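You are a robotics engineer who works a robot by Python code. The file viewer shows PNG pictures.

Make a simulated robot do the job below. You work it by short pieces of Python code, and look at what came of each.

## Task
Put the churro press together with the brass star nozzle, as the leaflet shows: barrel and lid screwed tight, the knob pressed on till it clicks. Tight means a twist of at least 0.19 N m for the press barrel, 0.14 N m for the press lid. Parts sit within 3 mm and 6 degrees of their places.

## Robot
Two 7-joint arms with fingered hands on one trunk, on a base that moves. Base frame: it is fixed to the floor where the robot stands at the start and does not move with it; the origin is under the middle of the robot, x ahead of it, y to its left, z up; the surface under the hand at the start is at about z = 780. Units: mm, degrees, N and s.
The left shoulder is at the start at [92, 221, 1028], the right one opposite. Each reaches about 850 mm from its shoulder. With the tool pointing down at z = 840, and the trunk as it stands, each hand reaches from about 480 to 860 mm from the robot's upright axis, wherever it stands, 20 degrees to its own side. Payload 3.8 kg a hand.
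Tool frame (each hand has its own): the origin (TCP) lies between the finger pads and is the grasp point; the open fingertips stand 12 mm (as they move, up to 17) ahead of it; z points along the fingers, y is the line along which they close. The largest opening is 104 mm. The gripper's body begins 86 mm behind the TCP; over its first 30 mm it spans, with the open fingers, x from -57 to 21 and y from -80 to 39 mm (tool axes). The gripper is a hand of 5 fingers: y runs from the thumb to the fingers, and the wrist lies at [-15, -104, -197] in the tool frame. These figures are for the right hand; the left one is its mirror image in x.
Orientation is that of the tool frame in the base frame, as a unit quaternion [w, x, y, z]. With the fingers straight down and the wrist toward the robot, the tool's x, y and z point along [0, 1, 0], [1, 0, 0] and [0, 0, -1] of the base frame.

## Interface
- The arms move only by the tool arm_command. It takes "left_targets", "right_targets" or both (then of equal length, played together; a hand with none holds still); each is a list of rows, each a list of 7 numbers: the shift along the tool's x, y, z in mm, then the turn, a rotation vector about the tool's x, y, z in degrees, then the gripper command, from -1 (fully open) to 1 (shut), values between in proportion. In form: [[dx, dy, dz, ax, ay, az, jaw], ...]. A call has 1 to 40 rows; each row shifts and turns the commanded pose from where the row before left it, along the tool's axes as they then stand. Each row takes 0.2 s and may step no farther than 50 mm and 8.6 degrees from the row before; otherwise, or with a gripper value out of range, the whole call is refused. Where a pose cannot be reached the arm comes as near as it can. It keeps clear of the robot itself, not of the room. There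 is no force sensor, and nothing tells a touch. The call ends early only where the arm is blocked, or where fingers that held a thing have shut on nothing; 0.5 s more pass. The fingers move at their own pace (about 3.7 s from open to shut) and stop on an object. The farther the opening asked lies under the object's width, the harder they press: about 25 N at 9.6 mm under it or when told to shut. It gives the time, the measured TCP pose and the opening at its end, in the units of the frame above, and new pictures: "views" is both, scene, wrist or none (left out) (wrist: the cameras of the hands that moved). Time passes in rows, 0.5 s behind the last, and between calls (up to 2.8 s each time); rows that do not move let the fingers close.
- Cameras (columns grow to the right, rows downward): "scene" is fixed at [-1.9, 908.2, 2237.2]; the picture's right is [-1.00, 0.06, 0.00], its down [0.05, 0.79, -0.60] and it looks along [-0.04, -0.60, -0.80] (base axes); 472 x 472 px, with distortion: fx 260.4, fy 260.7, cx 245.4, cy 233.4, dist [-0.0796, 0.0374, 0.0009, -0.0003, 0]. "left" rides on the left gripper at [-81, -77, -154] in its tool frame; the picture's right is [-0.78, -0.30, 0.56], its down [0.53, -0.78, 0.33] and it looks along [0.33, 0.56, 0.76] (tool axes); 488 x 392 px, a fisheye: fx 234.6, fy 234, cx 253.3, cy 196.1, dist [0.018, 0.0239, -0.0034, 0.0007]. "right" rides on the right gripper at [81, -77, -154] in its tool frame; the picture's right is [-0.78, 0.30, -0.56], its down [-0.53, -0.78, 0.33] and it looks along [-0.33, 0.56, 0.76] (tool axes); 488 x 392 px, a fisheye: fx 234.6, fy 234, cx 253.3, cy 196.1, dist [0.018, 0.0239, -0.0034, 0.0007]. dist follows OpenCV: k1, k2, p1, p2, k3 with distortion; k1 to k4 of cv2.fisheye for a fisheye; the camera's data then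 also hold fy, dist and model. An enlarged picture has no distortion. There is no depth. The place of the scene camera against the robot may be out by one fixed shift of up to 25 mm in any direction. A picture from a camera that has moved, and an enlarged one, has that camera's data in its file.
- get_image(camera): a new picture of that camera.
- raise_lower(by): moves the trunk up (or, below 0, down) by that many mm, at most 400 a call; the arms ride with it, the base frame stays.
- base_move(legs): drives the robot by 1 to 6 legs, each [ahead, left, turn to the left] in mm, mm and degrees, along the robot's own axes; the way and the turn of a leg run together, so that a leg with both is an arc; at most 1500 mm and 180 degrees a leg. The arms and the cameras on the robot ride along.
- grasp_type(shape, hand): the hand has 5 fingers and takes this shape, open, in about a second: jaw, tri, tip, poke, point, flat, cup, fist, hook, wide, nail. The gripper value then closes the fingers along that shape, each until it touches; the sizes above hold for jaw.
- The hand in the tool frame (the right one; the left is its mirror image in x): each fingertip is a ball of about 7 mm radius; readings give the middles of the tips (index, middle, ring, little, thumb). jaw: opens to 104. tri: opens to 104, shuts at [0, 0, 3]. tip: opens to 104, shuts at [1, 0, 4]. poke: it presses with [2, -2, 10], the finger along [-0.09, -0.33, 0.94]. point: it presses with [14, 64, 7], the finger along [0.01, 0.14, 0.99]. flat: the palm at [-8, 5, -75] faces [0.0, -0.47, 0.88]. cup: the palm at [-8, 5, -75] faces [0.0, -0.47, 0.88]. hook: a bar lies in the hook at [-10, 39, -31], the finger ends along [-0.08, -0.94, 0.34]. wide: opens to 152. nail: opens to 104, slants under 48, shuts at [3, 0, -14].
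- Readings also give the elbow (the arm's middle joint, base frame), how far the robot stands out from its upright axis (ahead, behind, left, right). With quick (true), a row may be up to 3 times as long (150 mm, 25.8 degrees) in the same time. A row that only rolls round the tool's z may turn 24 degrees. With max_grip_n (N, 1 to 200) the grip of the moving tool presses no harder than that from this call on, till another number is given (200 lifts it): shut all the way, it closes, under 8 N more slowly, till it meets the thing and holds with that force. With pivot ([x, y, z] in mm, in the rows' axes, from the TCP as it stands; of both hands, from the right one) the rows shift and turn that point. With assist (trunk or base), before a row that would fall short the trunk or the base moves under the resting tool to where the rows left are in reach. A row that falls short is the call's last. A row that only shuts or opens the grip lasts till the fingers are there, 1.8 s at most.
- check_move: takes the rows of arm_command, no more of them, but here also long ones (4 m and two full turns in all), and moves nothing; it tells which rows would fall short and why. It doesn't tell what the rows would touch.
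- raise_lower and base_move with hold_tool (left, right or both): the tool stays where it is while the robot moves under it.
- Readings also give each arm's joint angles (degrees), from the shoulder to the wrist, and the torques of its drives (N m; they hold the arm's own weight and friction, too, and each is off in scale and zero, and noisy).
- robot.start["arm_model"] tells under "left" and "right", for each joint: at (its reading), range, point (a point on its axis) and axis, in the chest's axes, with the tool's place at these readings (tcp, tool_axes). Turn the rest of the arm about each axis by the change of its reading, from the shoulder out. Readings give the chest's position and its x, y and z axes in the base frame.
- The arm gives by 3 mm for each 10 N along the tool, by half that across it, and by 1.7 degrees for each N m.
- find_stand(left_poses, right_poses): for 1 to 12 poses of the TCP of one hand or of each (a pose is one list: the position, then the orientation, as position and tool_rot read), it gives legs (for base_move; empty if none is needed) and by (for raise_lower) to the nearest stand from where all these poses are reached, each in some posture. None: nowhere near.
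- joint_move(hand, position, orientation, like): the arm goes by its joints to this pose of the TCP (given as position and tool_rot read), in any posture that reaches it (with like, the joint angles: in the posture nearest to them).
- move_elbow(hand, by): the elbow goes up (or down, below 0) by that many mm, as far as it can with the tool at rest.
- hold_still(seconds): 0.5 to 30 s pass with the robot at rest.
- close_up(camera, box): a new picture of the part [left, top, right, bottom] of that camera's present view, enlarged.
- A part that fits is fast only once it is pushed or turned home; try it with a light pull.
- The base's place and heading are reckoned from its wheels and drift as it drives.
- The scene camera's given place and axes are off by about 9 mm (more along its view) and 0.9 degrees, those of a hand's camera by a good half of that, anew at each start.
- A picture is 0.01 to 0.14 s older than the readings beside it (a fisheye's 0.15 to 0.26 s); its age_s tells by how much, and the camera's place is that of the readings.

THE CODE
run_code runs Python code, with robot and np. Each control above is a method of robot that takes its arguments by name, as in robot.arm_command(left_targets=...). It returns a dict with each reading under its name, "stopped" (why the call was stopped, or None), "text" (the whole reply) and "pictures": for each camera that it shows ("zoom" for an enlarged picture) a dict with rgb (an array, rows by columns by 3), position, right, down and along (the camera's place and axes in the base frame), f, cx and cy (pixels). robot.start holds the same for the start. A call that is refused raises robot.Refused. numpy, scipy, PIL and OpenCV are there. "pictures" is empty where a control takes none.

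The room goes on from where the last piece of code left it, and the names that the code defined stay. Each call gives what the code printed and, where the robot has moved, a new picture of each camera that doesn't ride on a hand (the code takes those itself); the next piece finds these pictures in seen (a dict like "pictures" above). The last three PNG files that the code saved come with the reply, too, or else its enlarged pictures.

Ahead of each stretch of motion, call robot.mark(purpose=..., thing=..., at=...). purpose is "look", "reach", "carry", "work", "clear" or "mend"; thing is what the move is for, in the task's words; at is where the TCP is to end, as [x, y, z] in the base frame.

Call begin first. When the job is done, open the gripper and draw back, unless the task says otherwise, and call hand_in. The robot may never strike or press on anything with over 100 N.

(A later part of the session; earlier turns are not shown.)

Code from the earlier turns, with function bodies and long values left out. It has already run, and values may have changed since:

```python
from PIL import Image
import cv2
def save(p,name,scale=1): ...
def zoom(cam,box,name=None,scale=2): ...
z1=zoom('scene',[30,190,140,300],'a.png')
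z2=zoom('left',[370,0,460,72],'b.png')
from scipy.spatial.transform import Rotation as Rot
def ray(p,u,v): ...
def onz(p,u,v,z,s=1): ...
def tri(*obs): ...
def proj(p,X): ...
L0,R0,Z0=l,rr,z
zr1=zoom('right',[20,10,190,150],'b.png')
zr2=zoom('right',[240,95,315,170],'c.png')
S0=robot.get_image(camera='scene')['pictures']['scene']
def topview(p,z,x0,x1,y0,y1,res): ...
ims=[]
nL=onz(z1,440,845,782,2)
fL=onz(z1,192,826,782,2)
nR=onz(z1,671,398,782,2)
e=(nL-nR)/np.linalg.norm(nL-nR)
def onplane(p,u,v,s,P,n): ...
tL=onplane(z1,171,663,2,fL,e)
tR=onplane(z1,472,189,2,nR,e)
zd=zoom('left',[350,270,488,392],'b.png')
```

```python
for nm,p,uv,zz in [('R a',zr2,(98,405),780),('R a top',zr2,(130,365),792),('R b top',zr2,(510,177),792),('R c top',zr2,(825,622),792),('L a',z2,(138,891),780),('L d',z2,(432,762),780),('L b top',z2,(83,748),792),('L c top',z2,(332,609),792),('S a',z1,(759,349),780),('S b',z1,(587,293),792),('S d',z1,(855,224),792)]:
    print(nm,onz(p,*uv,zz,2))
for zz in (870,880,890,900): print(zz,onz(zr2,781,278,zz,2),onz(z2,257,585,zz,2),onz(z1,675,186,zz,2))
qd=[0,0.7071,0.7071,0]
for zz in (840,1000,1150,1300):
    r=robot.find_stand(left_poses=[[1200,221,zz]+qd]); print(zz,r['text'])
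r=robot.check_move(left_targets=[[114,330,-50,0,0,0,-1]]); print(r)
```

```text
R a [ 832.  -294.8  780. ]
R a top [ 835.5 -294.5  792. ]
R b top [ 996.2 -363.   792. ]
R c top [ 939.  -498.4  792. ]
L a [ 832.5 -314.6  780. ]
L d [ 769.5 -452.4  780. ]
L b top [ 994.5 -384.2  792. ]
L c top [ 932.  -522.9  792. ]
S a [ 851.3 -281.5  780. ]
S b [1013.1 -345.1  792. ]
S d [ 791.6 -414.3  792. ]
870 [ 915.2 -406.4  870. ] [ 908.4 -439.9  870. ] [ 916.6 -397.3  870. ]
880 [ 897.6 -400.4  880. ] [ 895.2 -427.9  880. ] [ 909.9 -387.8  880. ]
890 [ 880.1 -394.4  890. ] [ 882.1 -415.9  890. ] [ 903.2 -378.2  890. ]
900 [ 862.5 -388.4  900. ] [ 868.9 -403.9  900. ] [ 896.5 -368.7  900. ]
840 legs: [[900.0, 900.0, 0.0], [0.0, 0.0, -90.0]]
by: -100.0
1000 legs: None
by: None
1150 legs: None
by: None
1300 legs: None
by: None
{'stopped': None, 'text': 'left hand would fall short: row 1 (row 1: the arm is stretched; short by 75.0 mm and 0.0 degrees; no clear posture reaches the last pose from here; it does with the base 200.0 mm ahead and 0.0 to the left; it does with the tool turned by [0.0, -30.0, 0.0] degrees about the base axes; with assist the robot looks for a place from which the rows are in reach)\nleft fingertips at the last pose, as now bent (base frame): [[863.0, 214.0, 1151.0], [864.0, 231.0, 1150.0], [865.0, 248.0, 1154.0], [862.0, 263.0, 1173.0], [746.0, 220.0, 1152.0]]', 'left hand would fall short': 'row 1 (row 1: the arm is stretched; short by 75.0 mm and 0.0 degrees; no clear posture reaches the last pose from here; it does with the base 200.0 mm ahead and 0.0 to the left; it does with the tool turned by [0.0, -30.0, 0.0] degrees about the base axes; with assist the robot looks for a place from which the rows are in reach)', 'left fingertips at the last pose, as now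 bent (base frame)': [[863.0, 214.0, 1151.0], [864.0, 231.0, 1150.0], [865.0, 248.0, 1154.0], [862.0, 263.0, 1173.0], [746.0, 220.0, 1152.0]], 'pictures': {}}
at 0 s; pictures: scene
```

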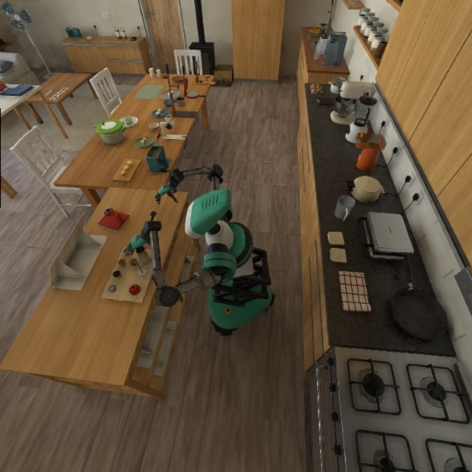

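```python
def Rdown(yaw): 
    return Rot.from_euler('z',yaw,degrees=True).as_matrix()@np.array([[0,1,0],[1,0,0],[0,0,-1.]])
def quat(R):
    q=Rot.from_matrix(R).as_quat(); return [float(q[3]),float(q[0]),float(q[1]),float(q[2])]
def Rq(q): return Rot.from_quat([q[1],q[2],q[3],q[0]]).as_matrix()
import time
for zz in (880,950,1020,1100,1200,1300):
    t=time.time()
    r=robot.find_stand(left_poses=[[912,-420,zz]+quat(Rdown(-10))]); print(zz,r['text'].replace('\n',' '),round(time.time()-t,1))
for zz in (1020,):
    r=robot.find_stand(left_poses=[[912,-420,zz]+quat(Rdown(a)) for a in (-70,-10,50)]); print(zz,r['text'].replace('\n',' '))
    r=robot.find_stand(right_poses=[[912,-420,zz]+quat(Rdown(a)) for a in (-70,-10,50)]); print(zz,r['text'].replace('\n',' '))
    r=robot.find_stand(right_poses=[[912,-420,zz]+quat(Rdown(a)) for a in (-10,)]); print(zz,r['text'].replace('\n',' '))
```

```text
880 legs: [[150.0, -300.0, 0.0], [0.0, 0.0, -30.0]] by: -100.0 0.8
950 legs: [[150.0, -75.0, 0.0], [0.0, 0.0, -90.0]] by: 0.0 0.7
1020 legs: [[150.0, -75.0, 0.0], [0.0, 0.0, -90.0]] by: 100.0 0.7
1100 legs: [[150.0, -75.0, 0.0], [0.0, 0.0, -90.0]] by: 200.0 0.7
1200 legs: [[150.0, -75.0, 0.0], [0.0, 0.0, -90.0]] by: 300.0 0.7
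1300 legs: [[150.0, -75.0, 0.0], [0.0, 0.0, -90.0]] by: 300.0 0.6
1020 legs: None by: None
1020 legs: [[150.0, -300.0, 0.0], [0.0, 0.0, 90.0]] by: 200.0
1020 legs: [[150.0, -75.0, 0.0], [0.0, 0.0, 30.0]] by: 0.0
at 0 s; pictures: scene
```

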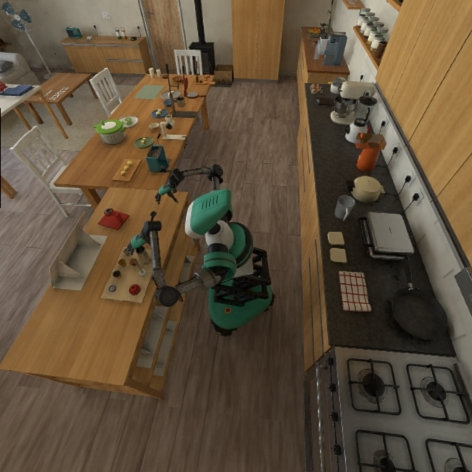

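```python
AM=robot.start['arm_model']
def fk_full(h,q):
    m=AM[h]; R=np.eye(3); t=np.zeros(3); pts=[];axs=[]
    for i in range(7):
        a=np.array(m['axis'][i]);a/=np.linalg.norm(a);p=np.array(m['point'][i])
        pts.append(R@p+t);axs.append(R@a)
        Ri=Rot.from_rotvec(a*np.radians(q[i]-m['at'][i])).as_matrix()
        t=R@(p-Ri@p)+t; R=R@Ri
    return R@np.array(m['tcp'])+t, R@np.array(m['tool_axes']).T, np.array(pts),np.array(axs)
np.set_printoptions(precision=2,suppress=True,linewidth=160)
for h in ('left','right'):
    print(*fk_full(h,[0]*7),sep='\n')
zf=zoom('left',[195,145,265,215],'a.png')
zg=zoom('left',[240,270,310,340],'b.png')
zh=zoom('scene',[150,165,200,215],'c.png')
```

```text
[   4.45  206.09 -840.12]
[[ 0.   0.8 -0.6]
 [ 1.  -0.   0. ]
 [ 0.  -0.6 -0.8]]
[[  39.6   152.1     0.2 ]
 [  39.6   221.2     0.2 ]
 [  39.63  221.17  -87.4 ]
 [  69.27  221.16 -291.79]
 [  39.65  221.1  -396.72]
 [  39.67  221.1  -619.75]
 [  39.67  221.08 -674.69]]
[[ 0. -1.  0.]
 [ 1.  0.  0.]
 [-0.  0.  1.]
 [ 0. -1.  0.]
 [-0. -0.  1.]
 [-0. -1. -0.]
 [-0. -0.  1.]]
[   4.56 -205.89 -840.11]
[[ 0.   0.8 -0.6]
 [ 1.  -0.   0. ]
 [ 0.  -0.6 -0.8]]
[[  39.6  -152.      0.2 ]
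 [  39.6  -221.      0.2 ]
 [  39.63 -220.96  -87.46]
 [  69.31 -221.   -291.83]
 [  39.74 -220.95 -396.76]
 [  39.79 -220.97 -619.76]
 [  39.8  -220.91 -674.71]]
[[ 0. -1.  0.]
 [-1.  0. -0.]
 [ 0. -0. -1.]
 [-0. -1.  0.]
 [ 0. -0. -1.]
 [-0. -1.  0.]
 [ 0. -0. -1.]]
at 0 s; pictures: a.png, b.png, c.png
```

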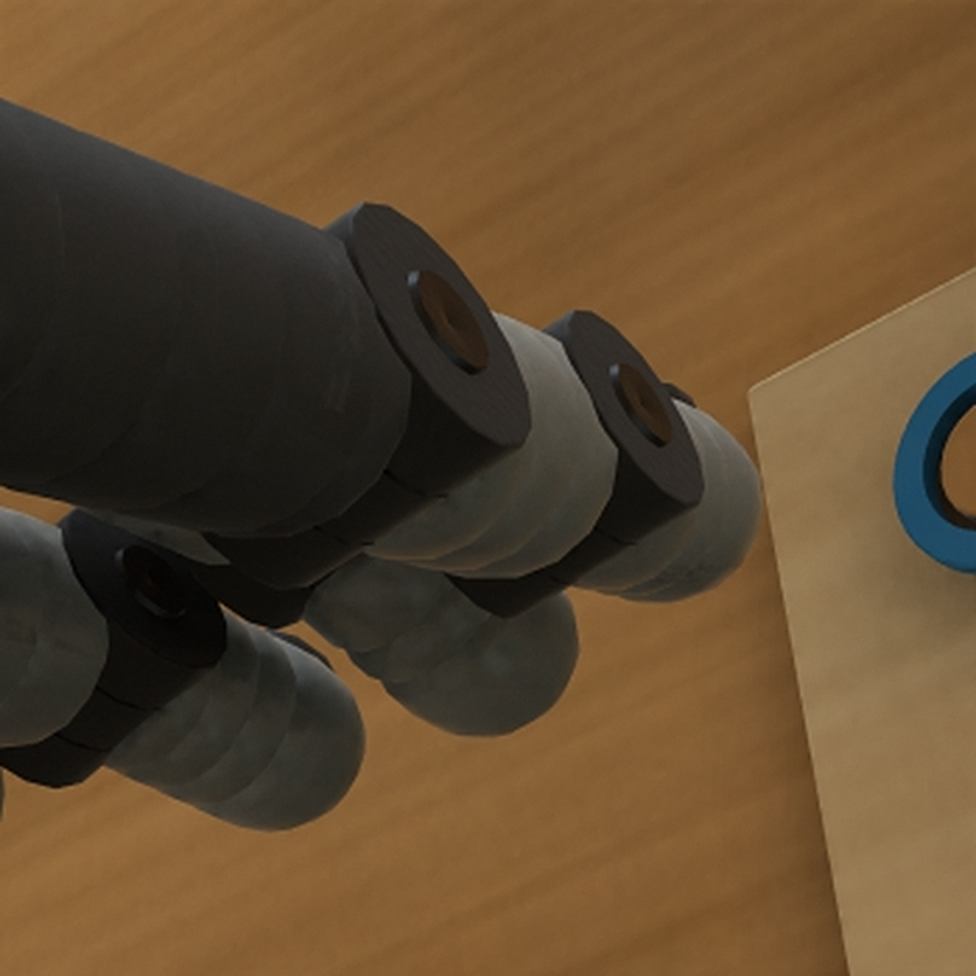

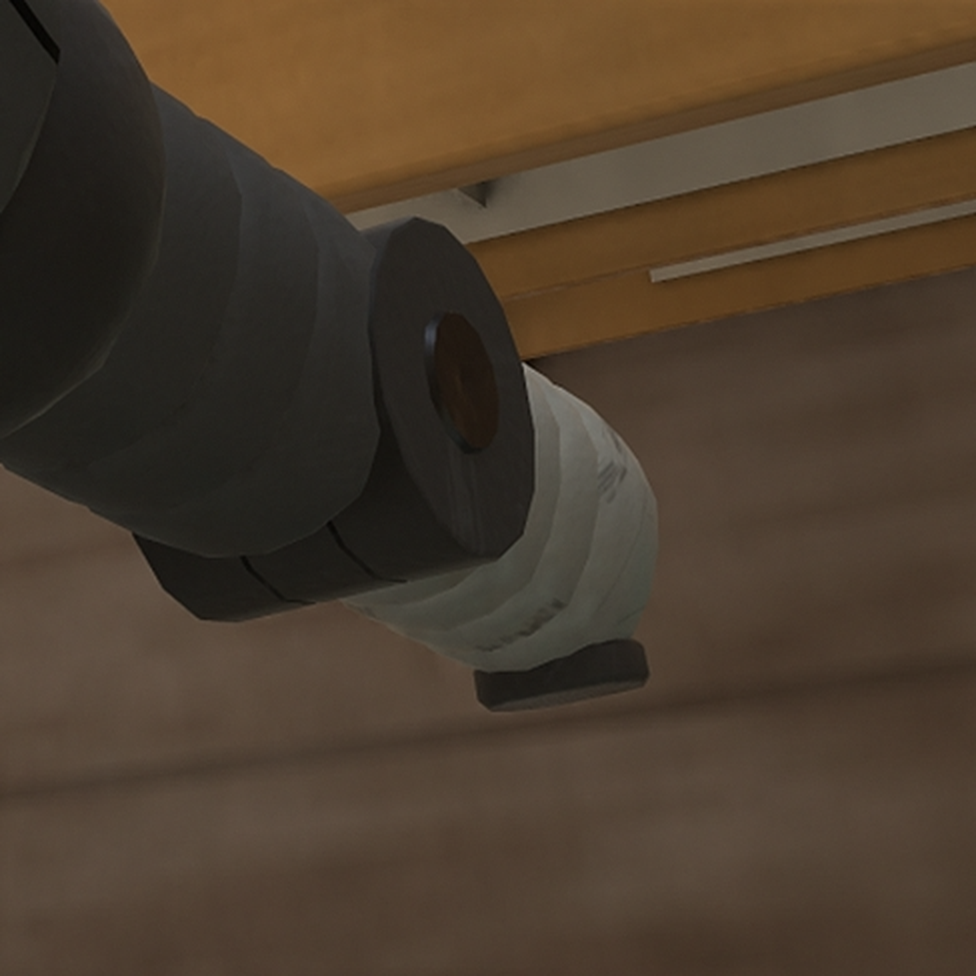

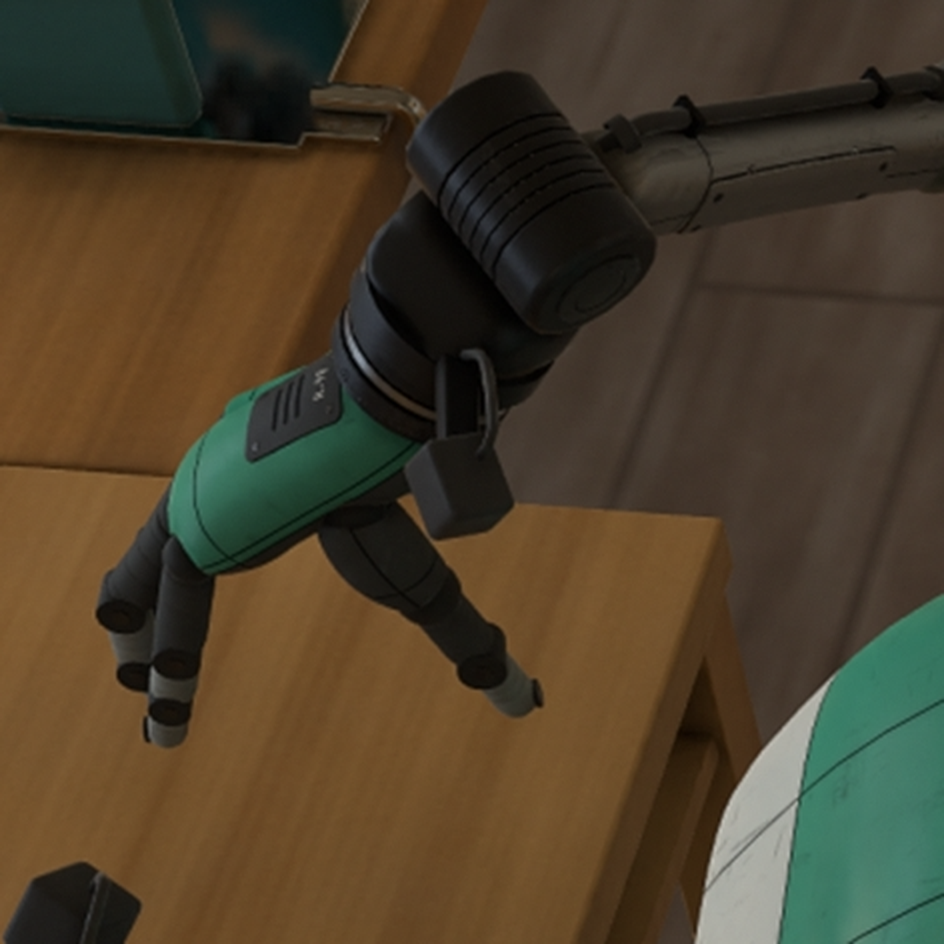

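```python
LIM=np.array(AM['left']['range'])
def _R(ax,a):
    a=np.atleast_1d(a);c,s=np.cos(a),np.sin(a);M=np.zeros((len(a),3,3));i,j,k={'x':(0,1,2),'y':(1,2,0),'z':(2,0,1)}[ax]
    M[:,i,i]=1;M[:,j,j]=c;M[:,k,k]=c;M[:,j,k]=-s;M[:,k,j]=s;return M
RT0=Rot.from_matrix(fk_full('left',[0]*7)[1]).as_matrix()
WT=np.array([15,-104.4,-197.2])
MY=np.diag([1,-1,1.]);MX=np.diag([-1,1,1.])
def ik_all(h,P,R,chest,n=60):
    cp,cR=chest; p=cR.T@(np.array(P)-cp); Rc=cR.T@R
    if h=='right': p=MY@p; Rc=MY@Rc@MX
    S=np.array([39.6,221.1,0.2]); w=p+Rc@WT-S; d=np.linalg.norm(w)
    E=np.array([29.6,0,-292.]);F=np.array([-29.6,0,-328.]);a,b=np.linalg.norm(E),np.linalg.norm(F)
    c=(d*d-a*a-b*b)/(2*a*b)
    if abs(c)>1: return np.zeros((0,7)),np.zeros((0,3)),d
    q4=np.arccos(c)+np.arctan2(29.6,292)+np.arctan2(29.6,328)
    q3=np.radians(np.linspace(-147,147,n)); R4=_R('y',-q4)[0]; R3=_R('z',q3)
    pp=R3@(E+R4@F); rr=np.hypot(pp[:,1],pp[:,2]); ok=abs(w[1])<=rr
    ph=np.arctan2(pp[:,2],pp[:,1]); ac=np.arccos(np.clip(w[1]/rr,-1,1)); Q=[];EL=[]
    wrap=lambda x,c=0:(x-c+np.pi)%(2*np.pi)-np.pi+c
    for sg in (1,-1):
        q2=wrap(sg*ac-ph,1); R2=_R('x',q2); p2=np.einsum('nij,nj->ni',R2,pp)
        q1=wrap(np.arctan2(w[2],w[0])-np.arctan2(p2[:,2],p2[:,0]),1)
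        R123=_R('y',-q1)@R2@R3; el=R123@E+S
        M=np.transpose(R123@R4,(0,2,1))@Rc@RT0.T
        for s6 in (1,-1):
            be=s6*np.arccos(np.clip(M[:,2,2],-1,1)); q5=np.arctan2(s6*M[:,1,2],s6*M[:,0,2]); q7=np.arctan2(s6*M[:,2,1],-s6*M[:,2,0])
            Q.append(np.degrees(np.stack([q1,q2,q3,np.full(n,q4),q5,-be,q7],1))[ok]);EL.append(el[ok])
    Q=np.vstack(Q);EL=np.vstack(EL)
    good=EL[:,1]>130
    if h=='right': EL=EL@MY
    return Q[good],(EL@cR.T+cp)[good],d
def margin(Q): return np.minimum(Q-LIM[:,0],LIM[:,1]-Q).min(-1)
def best(h,P,R,chest,neg=True):
    Q,EL,d=ik_all(h,P,R,chest)
    if neg: k=Q[:,5]<0; Q=Q[k];EL=EL[k]
    if len(Q)==0: return -99,None,None,d
    m=margin(Q);i=m.argmax(); return m[i],Q[i],EL[i],d
def chest_of(r): return np.array(r['chest position']),np.array(r['chest axes']).T
st=robot.start
for h in ('left','right'):
    Q,EL,d=ik_all(h,st[h+'_position'],Rq(st[h+'_tool_rot']),chest_of(st),300)
    i=abs(Q-st[h+'_joint angles']).max(1).argmin(); print(Q[i],EL[i],st[h+'_joint angles'])
def Rz(a): return _R('z',np.radians(a))[0]
def Ry(a): return _R('y',np.radians(a))[0]
def Rx(a): return _R('x',np.radians(a))[0]
def chest_at(x,y,hd,up,pitch=16.77):
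    R=Rz(hd)@Ry(pitch); return np.array([x,y,862.6+up])+R@[0,0,184.],R
# yaw range of left hand, tool down, in robot frame
yaws=np.arange(-180,181,15)
print('   ',yaws)
for up,pitch in ((0,16.8),(150,16.8),(150,0)):
  ch=chest_at(0,0,0,up,pitch)
  for X,Y in ((400,0),(450,0),(500,0),(400,100),(450,100),(500,100)):
    s=''
    for a in yaws:
        m,q,el,d=best('left',[X,Y,1010],Rdown(a),ch); s+=('#' if m>10 and d<605 else '+' if m>0 else '.') + ('|' if a==0 else '')
    print(up,pitch,X,Y,s)
```

```text
[ 120.06   37.85  -54.57  110.72   78.49 -114.79   64.55] [ 325.94  380.83 1100.65] [120.0, 37.3, -54.4, 110.5, 78.4, -115.2, 64.6]
[ 31.03  97.26  29.99 130.85  99.8  -91.06  44.17] [ 103.23 -509.29 1083.84] [30.9, 97.0, 30.3, 130.9, 99.6, -91.2, 44.1]
    [-180 -165 -150 -135 -120 -105  -90  -75  -60  -45  -30  -15    0   15   30   45   60   75   90  105  120  135  150  165  180]
0 16.8 400 0 +############|##+++++.++++
0 16.8 450 0 ++###########|###+++++...+
0 16.8 500 0 .+###########|#####++.....
0 16.8 400 100 ++########+++|##+++++.++++
0 16.8 450 100 ++###########|###+++++.+++
0 16.8 500 100 .++##########|####++++....
150 16.8 400 0 ########+++++|#####+++####
150 16.8 450 0 #############|######+++###
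150 16.8 500 0 #############|######+++++#
150 16.8 400 100 #######++....|.++##+++####
150 16.8 450 100 ##########+++|+#####+++###
150 16.8 500 100 #############|######++++##
150 0 400 0 #############|######++####
150 0 450 0 #############|######+.++##
150 0 500 0 +############|######++...+
150 0 400 100 ##########+++|+####++++###
150 0 450 100 #############|######+++###
150 0 500 100 +############|#######+.+++
at 0 s; pictures: none, as the robot has not moved
```

```python
TU=Rz(10)
for uv,zz in (((330,181),200),((487,130),100),((185,212),100),((250,200),200),((430,152),200)): print('base',onz(zd,*uv,zz,2))
for zz in (60,150): print('shelf',TU@onz(zg,700,322,zz,2),TU@onz(zd,60,28,zz,2))
print('edge',TU@onz(zg,600,165,780,2))
ch=chest_at(0,0,0,150)
for nm,P in dict(noz=(512,221,820),ring=(511,396,805),barrel=(365,180,900),pl=(364,271,930),lid=(377,390,815),knob=(453,225,815),plup=(364,271,1180),plh=(500,-30,1180),head=(500,-30,880)).items():
    s=''
    for a in yaws:
        m,q,el,d=best('left',P,Rdown(a),ch); s+=('#' if m>10 and d<605 else '+' if m>0 else '.') + ('|' if a==0 else '')
    print(s,nm)
def Rside(dirn,tilt,h='right'):
    z=Rz(dirn)@[np.cos(np.radians(tilt)),0,-np.sin(np.radians(tilt))]; y=Rz(dirn)@[0,-1. if h=='right' else 1.,0]
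    return np.stack([np.cross(y,z),y,z],1)
for up,pi_ in ((100,16.8),(150,16.8),(150,8),(150,0)):
    ch=chest_at(0,0,0,up,pi_)
    print(up,pi_,best('right',(674,-132,848),Rside(-13,25),ch)); print('   ',best('right',(466,-124,848),Rside(70,25),ch))
```

```text
base [223.    -5.86 200.  ]
base [ 212.39 -199.26  100.  ]
base [217.51 186.59 100.  ]
base [226.56  89.96 200.  ]
base [ 223.57 -117.51  200.  ]
shelf [472.79 617.86  60.  ] [470.96 311.03  60.  ]
shelf [466.48 578.44 150.  ] [464.78 294.68 150.  ]
edge [452.75 315.48 780.  ]
#############|######+..+## noz
#############|########++## ring
#######++....|...++.+##### barrel
########++...|.....+.+#### pl
#############|++++###++++# lid
#############|#####++.+### knob
++++#######++|++++#+++...+ plup
..+##########|###++....... plh
#############|#####+..+### head
100 16.8 (np.float64(17.427534165090435), array([ 46.08,  -3.87, -37.37,  74.89, -55.93, -94.01, 154.57]), array([ 253.54, -183.45,  885.93]), np.float64(528.6945191064864))
    (np.float64(10.734957063996347), array([ -44.63,  131.82,    7.47,  133.27,  -49.46,  -56.4 , -141.94]), array([ 278.71, -436.14, 1196.19]), np.float64(302.06628505090913))
150 16.8 (np.float64(17.33618283230325), array([  98.13,    2.84, -127.07,   66.84,   39.5 ,  -97.66, -150.85]), array([ 377.93, -211.97, 1115.74]), np.float64(550.4476208695136))
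    (np.float64(18.647963896878935), array([  0.13,  61.22, -27.41, 125.35, -29.71, -15.21, 147.94]), array([  72.58, -470.46, 1023.82]), np.float64(338.7015343220724))
150 8 (np.float64(17.352106734403293), array([  85.86,   -0.76, -127.07,   55.45,   38.66,  -92.46, -154.65]), array([ 346.24, -193.59, 1110.72]), np.float64(576.6036854507311))
    (np.float64(24.479176798576702), array([ -0.76,  58.55, -32.39, 119.52, -24.83, -13.46, 143.65]), array([  64.3 , -461.94, 1021.76]), np.float64(364.7155329688955))
150 0 (np.float64(14.204478335305822), array([  75.71,   -6.68, -132.05,   42.13,   43.5 ,  -85.42, -157.8 ]), array([ 313.27, -165.33, 1106.61]), np.float64(599.978795928673))
    (np.float64(29.650761192605415), array([ -1.18,  56.92, -37.37, 114.35, -21.58, -12.29, 141.87]), array([  59.52, -455.96, 1021.92]), np.float64(387.0213813544364))
at 0 s; pictures: none, as the robot has not moved
```

```python
OBS=[]  # (name, pic, state)
robot.mark(purpose='reach',thing='churro press and its leaflet',at=[666,-110,1103])
r=robot.base_move(legs=[[188,-115,-10]]); print(r['stopped'],r['robot x, y, heading'])
r=robot.raise_lower(by=120,hold_tool='right'); print(r['text']); ST=r
L1=robot.get_image(camera='left')['pictures']['left']; save(L1,'b.png',2)
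g=robot.get_image(camera='right'); print(g.keys()); R1=g['pictures']['right']; save(R1,'c.png',2)
```

```text
None [179.6, -127.2, -10.4]
time_s: 4.8
left_position: [666.6, -108.1, 1223.6]
left_tool_rot: [0.0, 0.767, 0.642, -0.001]
left_finger_gap: 103.7
left_shape: jaw
left_fingertips: [[-6.1, 58.2, 2.8], [11.3, 58.9, 4.1], [27.8, 60.3, 0.3], [42.3, 57.1, -19.3], [0.4, -59.2, 2.5]]
left_joint angles: [102.3, 32.9, -50.4, 104.6, 67.6, -115.0, 57.4]
left_joint torques: [15.4, -0.13, 6.94, -1.01, -0.66, 0.37, -0.03]
left_elbow: [536.9, 172.2, 1206.5]
right_position: [528.5, -480.6, 1048.4]
right_tool_rot: [-0.001, 0.767, 0.642, 0.0]
right_finger_gap: 103.9
right_shape: jaw
right_fingertips: [[5.9, 57.8, 2.4], [-10.6, 59.5, 4.1], [-27.6, 58.8, -0.1], [-42.7, 56.7, -18.9], [0.0, -58.9, 1.6]]
right_joint angles: [12.8, 79.8, 14.7, 137.7, 71.6, -85.4, 44.4]
right_joint torques: [6.23, 7.87, 7.44, 0.61, -0.56, 0.46, -0.16]
right_elbow: [169.2, -642.9, 1123.3]
trunk travel left (down, up): [-241.0, 215.0]
robot x, y, heading: [179.6, -127.1, -10.4]
stands out: [552.0, 368.0, 438.0, 583.0]
chest position: [185.1, -129.1, 1167.8]
chest axes: [[0.977, -0.1742, -0.123], [0.1755, 0.9845, 0.0], [0.1211, -0.0216, 0.9924]]
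dict_keys(['stopped', 'text', 'taken', 'pictures'])
at 5 s; pictures: scene, b.png, c.png
```

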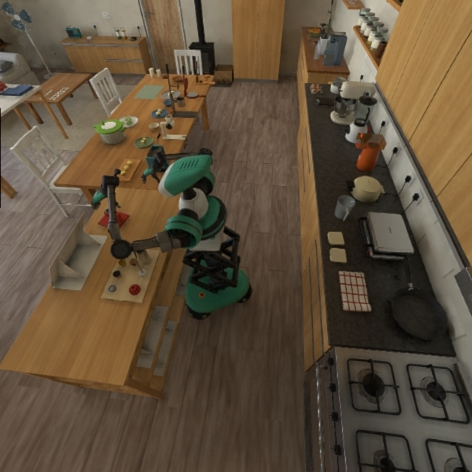

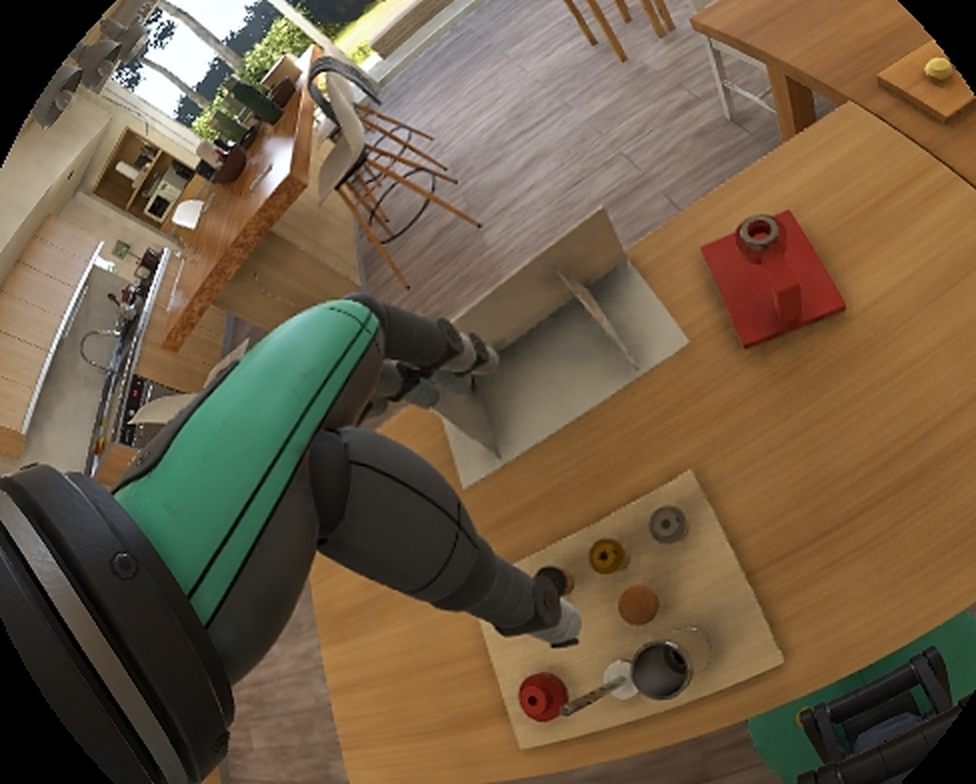

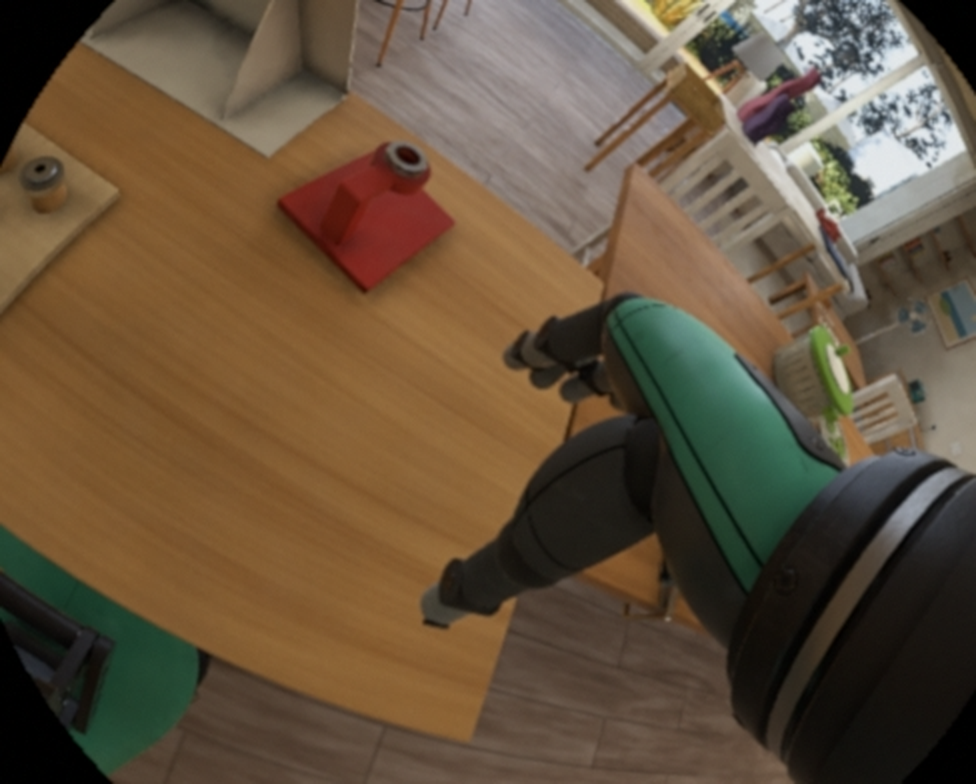

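```python
print(g['text'],g['taken'])
L1a=zoom('left',[235,225,400,390],'a.png'); L1b=zoom('left',[280,60,430,210],'b.png'); R1a=zoom('right',[120,45,235,160],'c.png'); ST1=ST
print('card top R',tri((L1,602,208,2),(R0,606,70,2)),'foot',onz(L1,688,343,781,2),onz(L1,463,488,781,2),onz(R1,268,156,781,2),onz(R1,348,96,781,2))
CAM={'left':(np.array([-81,-77,-154.]),np.array([[-0.78,-0.30,0.56],[0.53,-0.78,0.33],[0.33,0.56,0.76]]).T),
     'right':(np.array([81,-77,-154.]),np.array([[-0.78,0.30,-0.56],[-0.53,-0.78,0.33],[-0.33,0.56,0.76]]).T)}
from scipy.optimize import minimize,least_squares
def W(u,v,z): return TU.T@np.array([u,v,z],float)
cc=W(1038,110,916); cn=TU.T@np.array([.859,0,.513])
corners=np.array([W(958,-100,1050),W(958,320,1050),W(1118,-100,782),W(1118,320,782)])
ch=chest_of(ST); q0=np.array(ST['left_joint angles'])
def pose_q(h,q,ch):
    p,R,pts,_=fk_full(h,q); return ch[0]+ch[1]@p, Rot.from_matrix(ch[1]@R).as_matrix(), pts@ch[1].T+ch[0]
HP=np.array([[0,66,11],[0,-68,11],[50,66,0],[-20,74,-30],[58,74,-40]])
Rl0=Rq(ST['left_tool_rot'])
def cost(q,show=False):
    P,R,pts=pose_q('left',q,ch); c=P+R@CAM['left'][0]; Rc=R@CAM['left'][1]
    d=c-cc; ang=np.degrees(np.arcsin(d@cn/np.linalg.norm(d)))
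    pic=dict(L1,position=c,right=Rc[:,0],down=Rc[:,1],along=Rc[:,2]); uv=proj(pic,np.vstack([corners,(corners[0]+corners[1])/2]))
    pen=(np.maximum(0,np.linalg.norm(uv-[253,196],axis=1)-240)**2).sum()+(np.maximum(0,abs(uv[:,1]-196)-185)**2).sum()+(np.maximum(0,uv[:,0]-480)**2).sum()
    pen+=(np.maximum(0,10-(uv-[250,175])@np.array([.85,-.52]))**2).sum()+(np.maximum(0,(300-uv[:,0])*(uv[:,1]>250))**2).sum()
    hz=(HP@R.T+P)[:,2].min(); pen+=max(0,1090-hz)**2
    rot=np.degrees(Rot.from_matrix(Rl0.T@R).magnitude())
    if show: print(q,TU@P,TU@c,'ang',ang,'rot',rot,hz,uv.round().tolist())
    return -ang+pen*.002+rot*.01+1e-4*((q-q0)**2).sum()*.3
bd=[(a+8,b-8) for a,b in LIM]; bd[3]=(30,140)
sol=[]
for s in ([100,0,-50,30,30,-80,20],[100,0,-50,30,60,-80,-60],[100,0,-50,30,60,-80,100]):
    o=minimize(cost,s,bounds=bd,method='L-BFGS-B'); cost(o.x,True); print(o.fun); sol.append(o)
```

```text
taken 
card top R (array([ 934.97, -257.47, 1039.87]), [8.1, 8.1]) foot [ 892.77 -256.87  781.  ] [964.5  160.96 781.  ] [ 896.   -244.74  781.  ] [1084.25 -273.51  781.  ]
[105.62  13.26 -61.31  30.    47.31 -96.53 100.13] [ 921.84  139.8  1128.81] [ 941.91  123.31 1317.31] ang 17.381139902026387 rot 88.27280169646474 1089.8378994119657 [[387.0, 382.0], [216.0, 110.0], [397.0, 280.0], [302.0, 136.0], [304.0, 245.0]]
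-16.191445551405007
[105.62  13.26 -61.32  30.    47.31 -96.53 100.13] [ 921.84  139.8  1128.81] [ 941.91  123.31 1317.31] ang 17.38115685351337 rot 88.27269199098824 1089.8377808639905 [[387.0, 382.0], [216.0, 110.0], [397.0, 280.0], [302.0, 136.0], [304.0, 245.0]]
-16.19144555308899
[105.76  13.34 -61.88  30.    47.86 -96.43 100.22] [ 921.84  139.81 1128.82] [ 941.91  123.31 1317.31] ang 17.381142866368823 rot 88.27270123974475 1089.8385144882561 [[387.0, 382.0], [216.0, 110.0], [397.0, 280.0], [302.0, 136.0], [304.0, 245.0]]
-16.191425061183406
at 5 s; pictures: a.png, b.png, c.png
```

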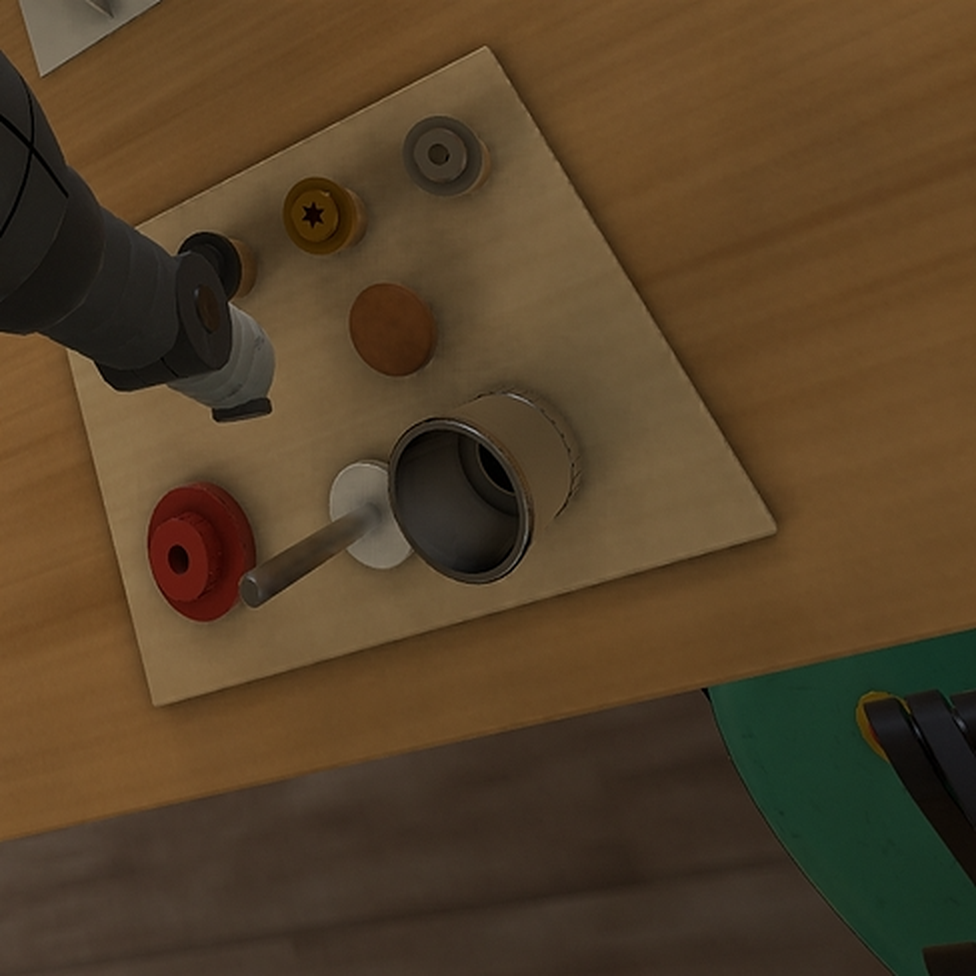

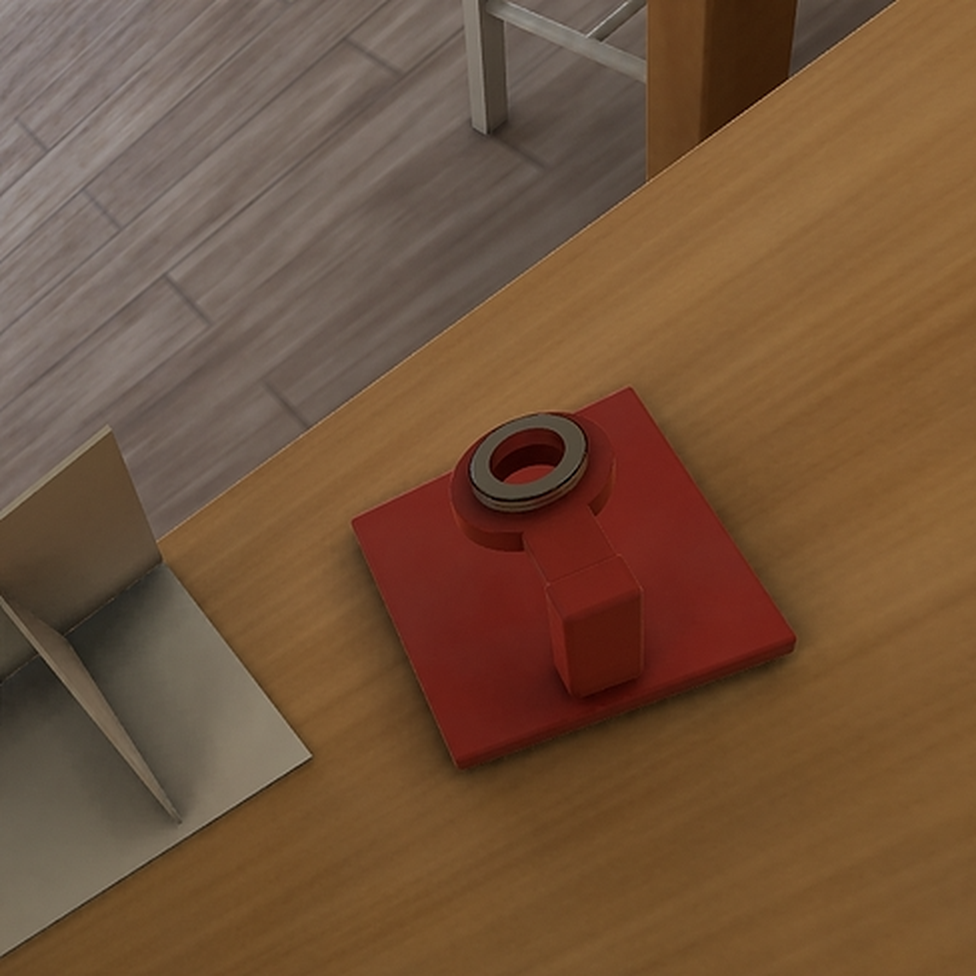

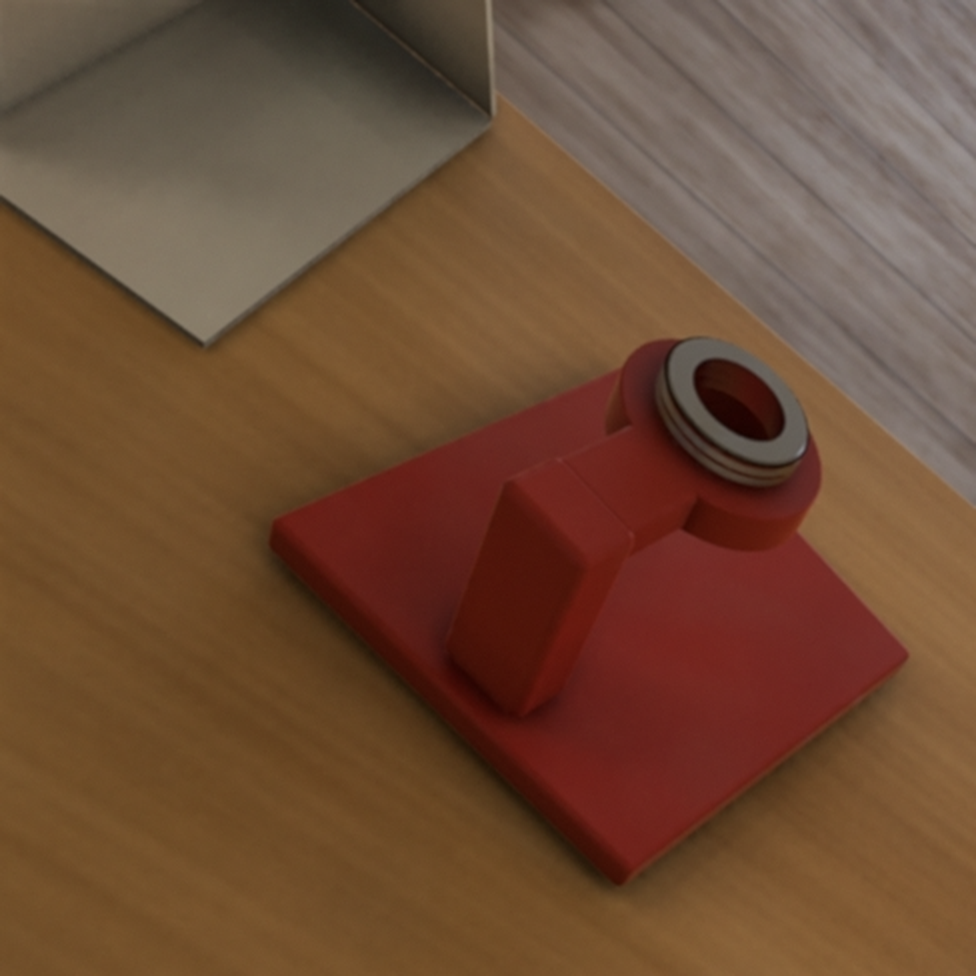

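```python
from scipy.spatial.transform import Slerp
def cur(h): return np.array(ST[h+'_position']),Rq(ST[h+'_tool_rot'])
def rang(A,B): return np.degrees(Rot.from_matrix(A.T@B).magnitude())
def path(start,wps,vm=40,va=7.5,n=None,smooth=1.0):
    W_=[start]+list(wps); c=[0]
    for a,b in zip(W_[:-1],W_[1:]):
        v=b[2] if len(b)>2 else vm
        c.append(c[-1]+max(np.linalg.norm(np.array(b[0])-a[0])/v,rang(a[1],b[1])/va,1e-3))
    c=np.array(c);T=c[-1]
    if n is None: n=int(np.ceil(T+(1.6 if T>1.5 else 0.6)))
    w=np.ones(n)
    if n>=4: w[[0,-1]]=.4; w[[1,-2]]=.8
    elif n==3: w[[0,-1]]=.6
    s=np.cumsum(w)/w.sum()*T
    Ps=np.array([x[0] for x in W_],float); sl=Slerp(c,Rot.from_matrix([x[1] for x in W_])); out=[]
    for si in s:
        hw=min(smooth,si,T-si); ss=np.clip(np.linspace(si-hw,si+hw,9),0,T)
        P=np.array([np.interp(ss,c,Ps[:,k]).mean() for k in range(3)]); out.append((P,sl(ss).mean().as_matrix()))
    return out
def rows_of(start,poses,jaw):
    P,R=start; rows=[]; J=np.broadcast_to(jaw,len(poses))
    for (p,r),j in zip(poses,J):
        rows.append([float(x) for x in (*(R.T@(p-P)),*np.degrees(Rot.from_matrix(R.T@r).as_rotvec()),j)]); P,R=p,r
    return rows
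JAW={'left':-1,'right':-1}
def plan(left=None,right=None,jl=None,jr=None,**k):
    d={h:w for h,w in (('left',left),('right',right)) if w}
    n=k.pop('n',None) or max(len(path(cur(h),w,**k)) for h,w in d.items()); out={}
    for h,w in d.items():
        j={'left':jl,'right':jr}[h]; j=JAW[h] if j is None else j
        out[h+'_targets']=rows_of(cur(h),path(cur(h),w,n=n,**k),j)
    return out
def chk(pl):
    r=robot.check_move(**pl); print({k:len(v) for k,v in pl.items()},'\n'.join(x for x in r['text'].split('\n') if 'fingertips' not in x)); return r
def show(h):
    P,R=cur(h); print(h,'P',P,'z',R[:,2].round(3).tolist(),'yaw %.1f'%np.degrees(np.arctan2(R[1,1],R[0,1])),'gap',ST[h+'_finger_gap'],'q',ST[h+'_joint angles'],'el',ST[h+'_elbow'],'\n  tq',ST[h+'_joint torques'],'tips',ST[h+'_fingertips'])
LOG=[]
def run(pl,quiet=False,**k):
    global ST
    r=robot.arm_command(**pl,**k); ST={**ST,**r}; LOG.append(ST)
    for h in ('left','right'):
        if h+'_targets' in pl:
            JAW[h]=pl[h+'_targets'][-1][6]
            if not quiet: show(h)
    if r['stopped']: print('STOPPED',r['stopped'])
    ex=[k for k in r if k not in robot.start]
    if ex: print({k:r[k] for k in ex})
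    return r
for nm,a,b in (('colTL',(567,617),(510,485)),('colTR',(640,591),(584,562)),('colFL',(549,585),(560,459)),('colFR',(619,556),(632,536)),('head',(527,456),(739,399)),('a',(459,770),(271,546)),('d',(794,651),(620,886)),('c',(629,388),(908,655))):
    print(nm,tri((L1b,*a,2),(R1a,*b,2)))
Pl,Rl,_=pose_q('left',sol[0].x,chest_of(ST))
col=np.array([825,-380,848.]); Rg=Rside(-23,30)
print(best('right',col,Rg,chest_of(ST)))
pre=col-Rg[:,2]*110
pl=plan(left=[(Pl,Rl)],right=[(pre,Rg)]); chk(pl); print(best('right',pre,Rg,chest_of(ST)))
chk(plan(right=[(pre,Rg),(col,Rg)]))
```

```text
colTL (array([ 799.04, -355.6 ,  892.66]), [3.8, 3.8])
colTR (array([ 786.18, -379.48,  894.73]), [3.4, 3.4])
colFL (array([ 816.36, -362.8 ,  893.66]), [3.4, 3.4])
colFR (array([ 804.82, -387.33,  894.54]), [3.5, 3.5])
head (array([ 865.21, -397.94,  907.46]), [4.7, 4.7])
a (array([ 813.71, -298.41,  804.63]), [2.2, 2.2])
d (array([ 752.59, -426.16,  814.66]), [2.1, 2.1])
c (array([ 907.52, -491.44,  823.03]), [4.8, 4.8])
(np.float64(13.595045241688645), array([ 46.31,  -9.4 , -32.39,  52.59, -52.92, -85.9 , 158.19]), array([ 392.98, -326.4 ,  957.84]), np.float64(582.2961325531384))
{'left_targets': 17, 'right_targets': 17} every row is in reach
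(np.float64(14.949152542372872), array([ 106.67,    2.27, -132.05,   85.62,   58.84,  -99.99, -147.29]), array([ 474.15, -394.68, 1192.41]), np.float64(495.6691700598895))
{'right_targets': 20} every row is in reach
at 5 s; pictures: scene
```

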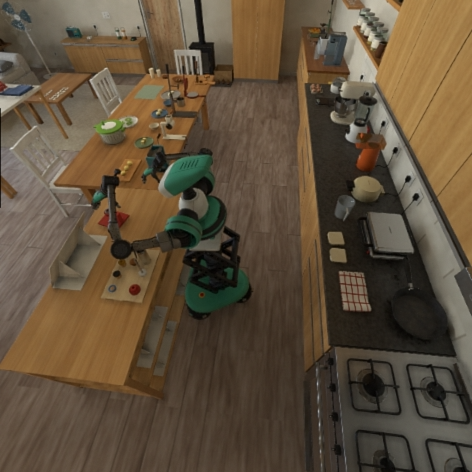

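```python
pre=col-Rg[:,2]*130
pl=plan(left=[(Pl,Rl)],right=[(pre,Rg)])
robot.mark(purpose='look',thing='leaflet',at=Pl.round().tolist())
run(pl); ST2=ST; print(ST['chest position'])
L2=robot.get_image(camera='left')['pictures']['left']; save(L2,'b.png',2)
R2=robot.get_image(camera='right')['pictures']['right']; save(R2,'c.png',2)
```

```text
left P [ 930.2  -22.1 1127.7] z [0.22, -0.416, -0.882] yaw 70.6 gap 103.7 q [107.2, 14.9, -69.7, 31.5, 55.5, -95.2, 102.0] el [550.0, 83.0, 1224.2] 
  tq [20.32, 0.77, 3.47, 1.75, -0.62, 0.21, 0.06] tips [[-6.1, 58.2, 2.8], [11.3, 58.9, 4.1], [27.8, 60.3, 0.3], [42.3, 57.1, -19.3], [0.4, -59.2, 2.5]]
right P [ 724.2 -337.5  914.6] z [0.797, -0.34, -0.499] yaw -112.9 gap 104.0 q [37.2, 1.9, -47.4, 89.7, -47.0, -110.3, 148.7] el [351.8, -369.1, 919.7] 
  tq [11.47, -3.25, 2.98, 6.89, -0.86, 0.22, -0.22] tips [[5.9, 57.8, 2.4], [-10.6, 59.5, 4.1], [-27.6, 58.8, -0.1], [-42.7, 56.7, -18.9], [0.0, -58.9, 1.6]]
{"left joints allow a turn about the tool's z of": [140.0, 0.0], "right joints allow a turn about the tool's z of": [40.0, -360.0]}
[184.8, -128.6, 1170.9]
at 9 s; pictures: scene, b.png, c.png
```

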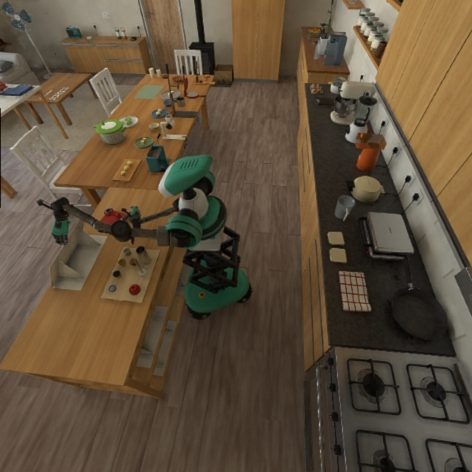

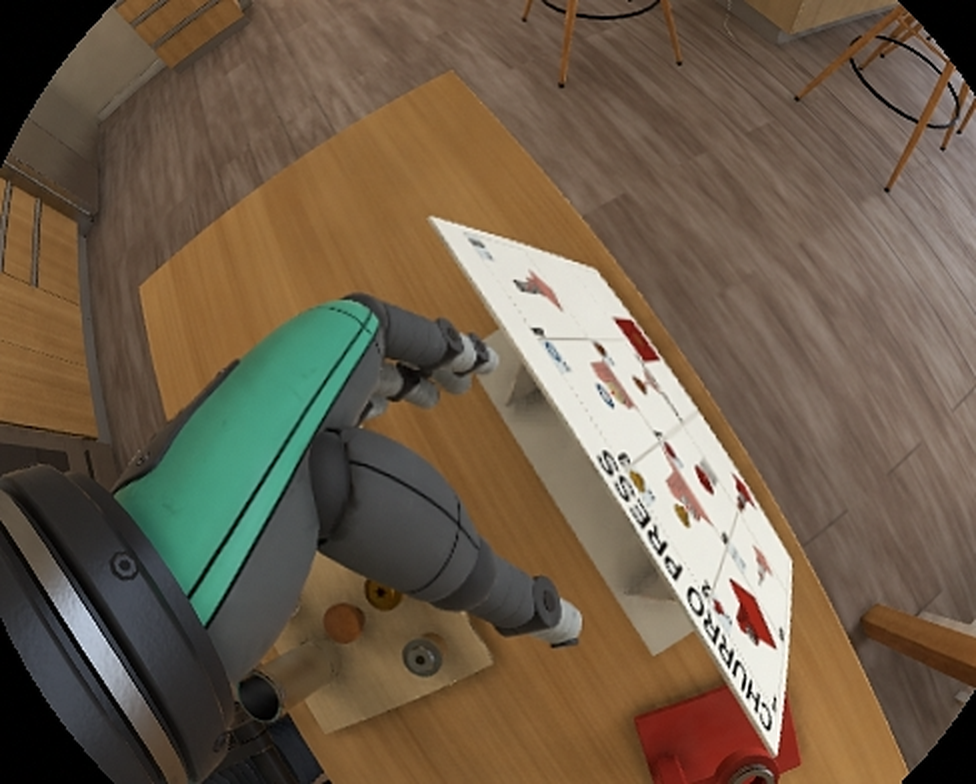

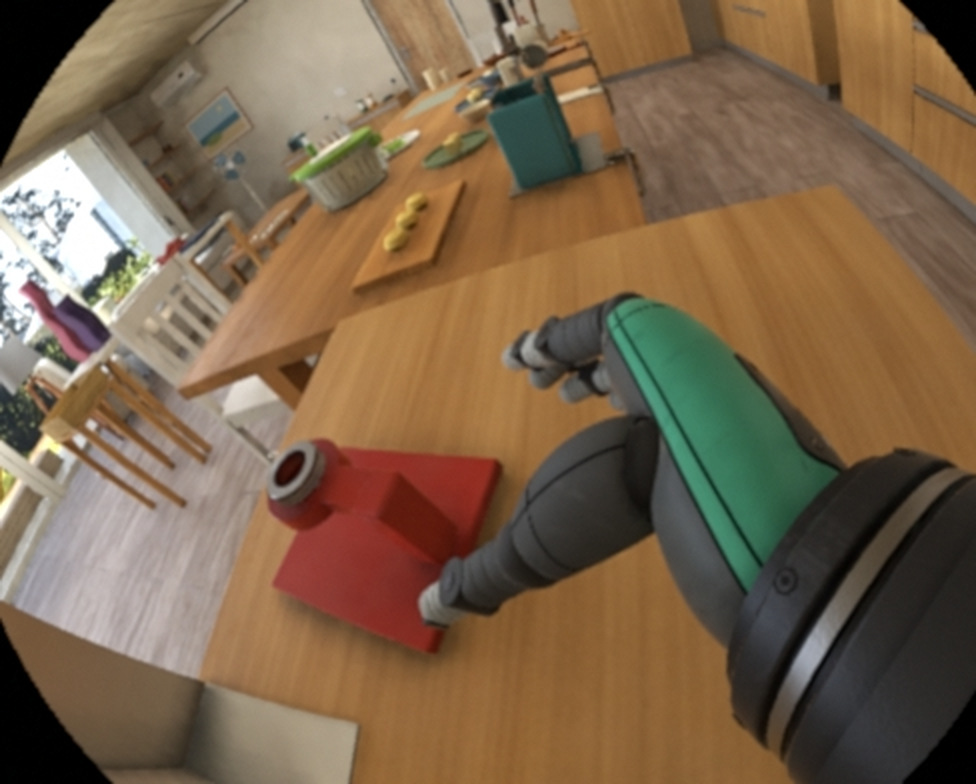

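```python
cuv=[(777,752),(431,217),(597,270),(793,564)]  # TL,TR,BR,BL as read
D=np.array([ray(L2,u/2-.25,v/2-.25)[1] for u,v in cuv])
lam=np.linalg.solve(np.stack([D[0],-D[1],D[2]],1),D[3]); lam=np.append(lam,1); k=(783-L2['position'][2])/D[3][2]
C=L2['position']+D*(lam*k)[:,None]; print(C@TU.T,np.linalg.norm(C[1]-C[0]),np.linalg.norm(C[3]-C[0]))
Wd,Hd=1680,1200
out=np.zeros((Hd,Wd,3),np.uint8)
def cardpt(a,b): return C[0]+np.multiply.outer(a,C[1]-C[0])+np.multiply.outer(b,C[3]-C[0])
for i in range(4):
    for j in range(2):
        A,B=np.meshgrid(np.arange(i*420,(i+1)*420)/Wd,np.arange(j*600,(j+1)*600)/Hd)
        P=cardpt(A.ravel(),B.ravel()); uv=proj(L2,P[::37]); lo=uv.min(0);hi=uv.max(0);c=(lo+hi)/2;hw=max((hi-lo).max()/2+5,35)
        box=[max(0,int(c[0]-hw)),max(0,int(c[1]-hw)),min(488,int(c[0]+hw)),min(392,int(c[1]+hw))]
        acc=0
        for _ in range(2):
            zz=zoom('left',box); m=proj(zz,P).astype(np.float32)
            acc=acc+cv2.remap(zz['rgb'],m[:,0].reshape(A.shape),m[:,1].reshape(A.shape),cv2.INTER_CUBIC).astype(float)
        out[j*600:(j+1)*600,i*420:(i+1)*420]=acc/2
Image.fromarray(out).save('leaf.png')
L2a=zoom('left',[110,250,252,392],'b.png')
R2a=zoom('right',[125,205,260,340],'c.png')
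```

```text
[[ 965.69 -101.68 1039.83]
 [ 958.12  324.41 1052.62]
 [1108.29  326.63  795.79]
 [1115.86  -99.45  783.  ]] 426.34143240494 297.51705389747525
at 9 s; pictures: leaf.png, b.png, c.png
```

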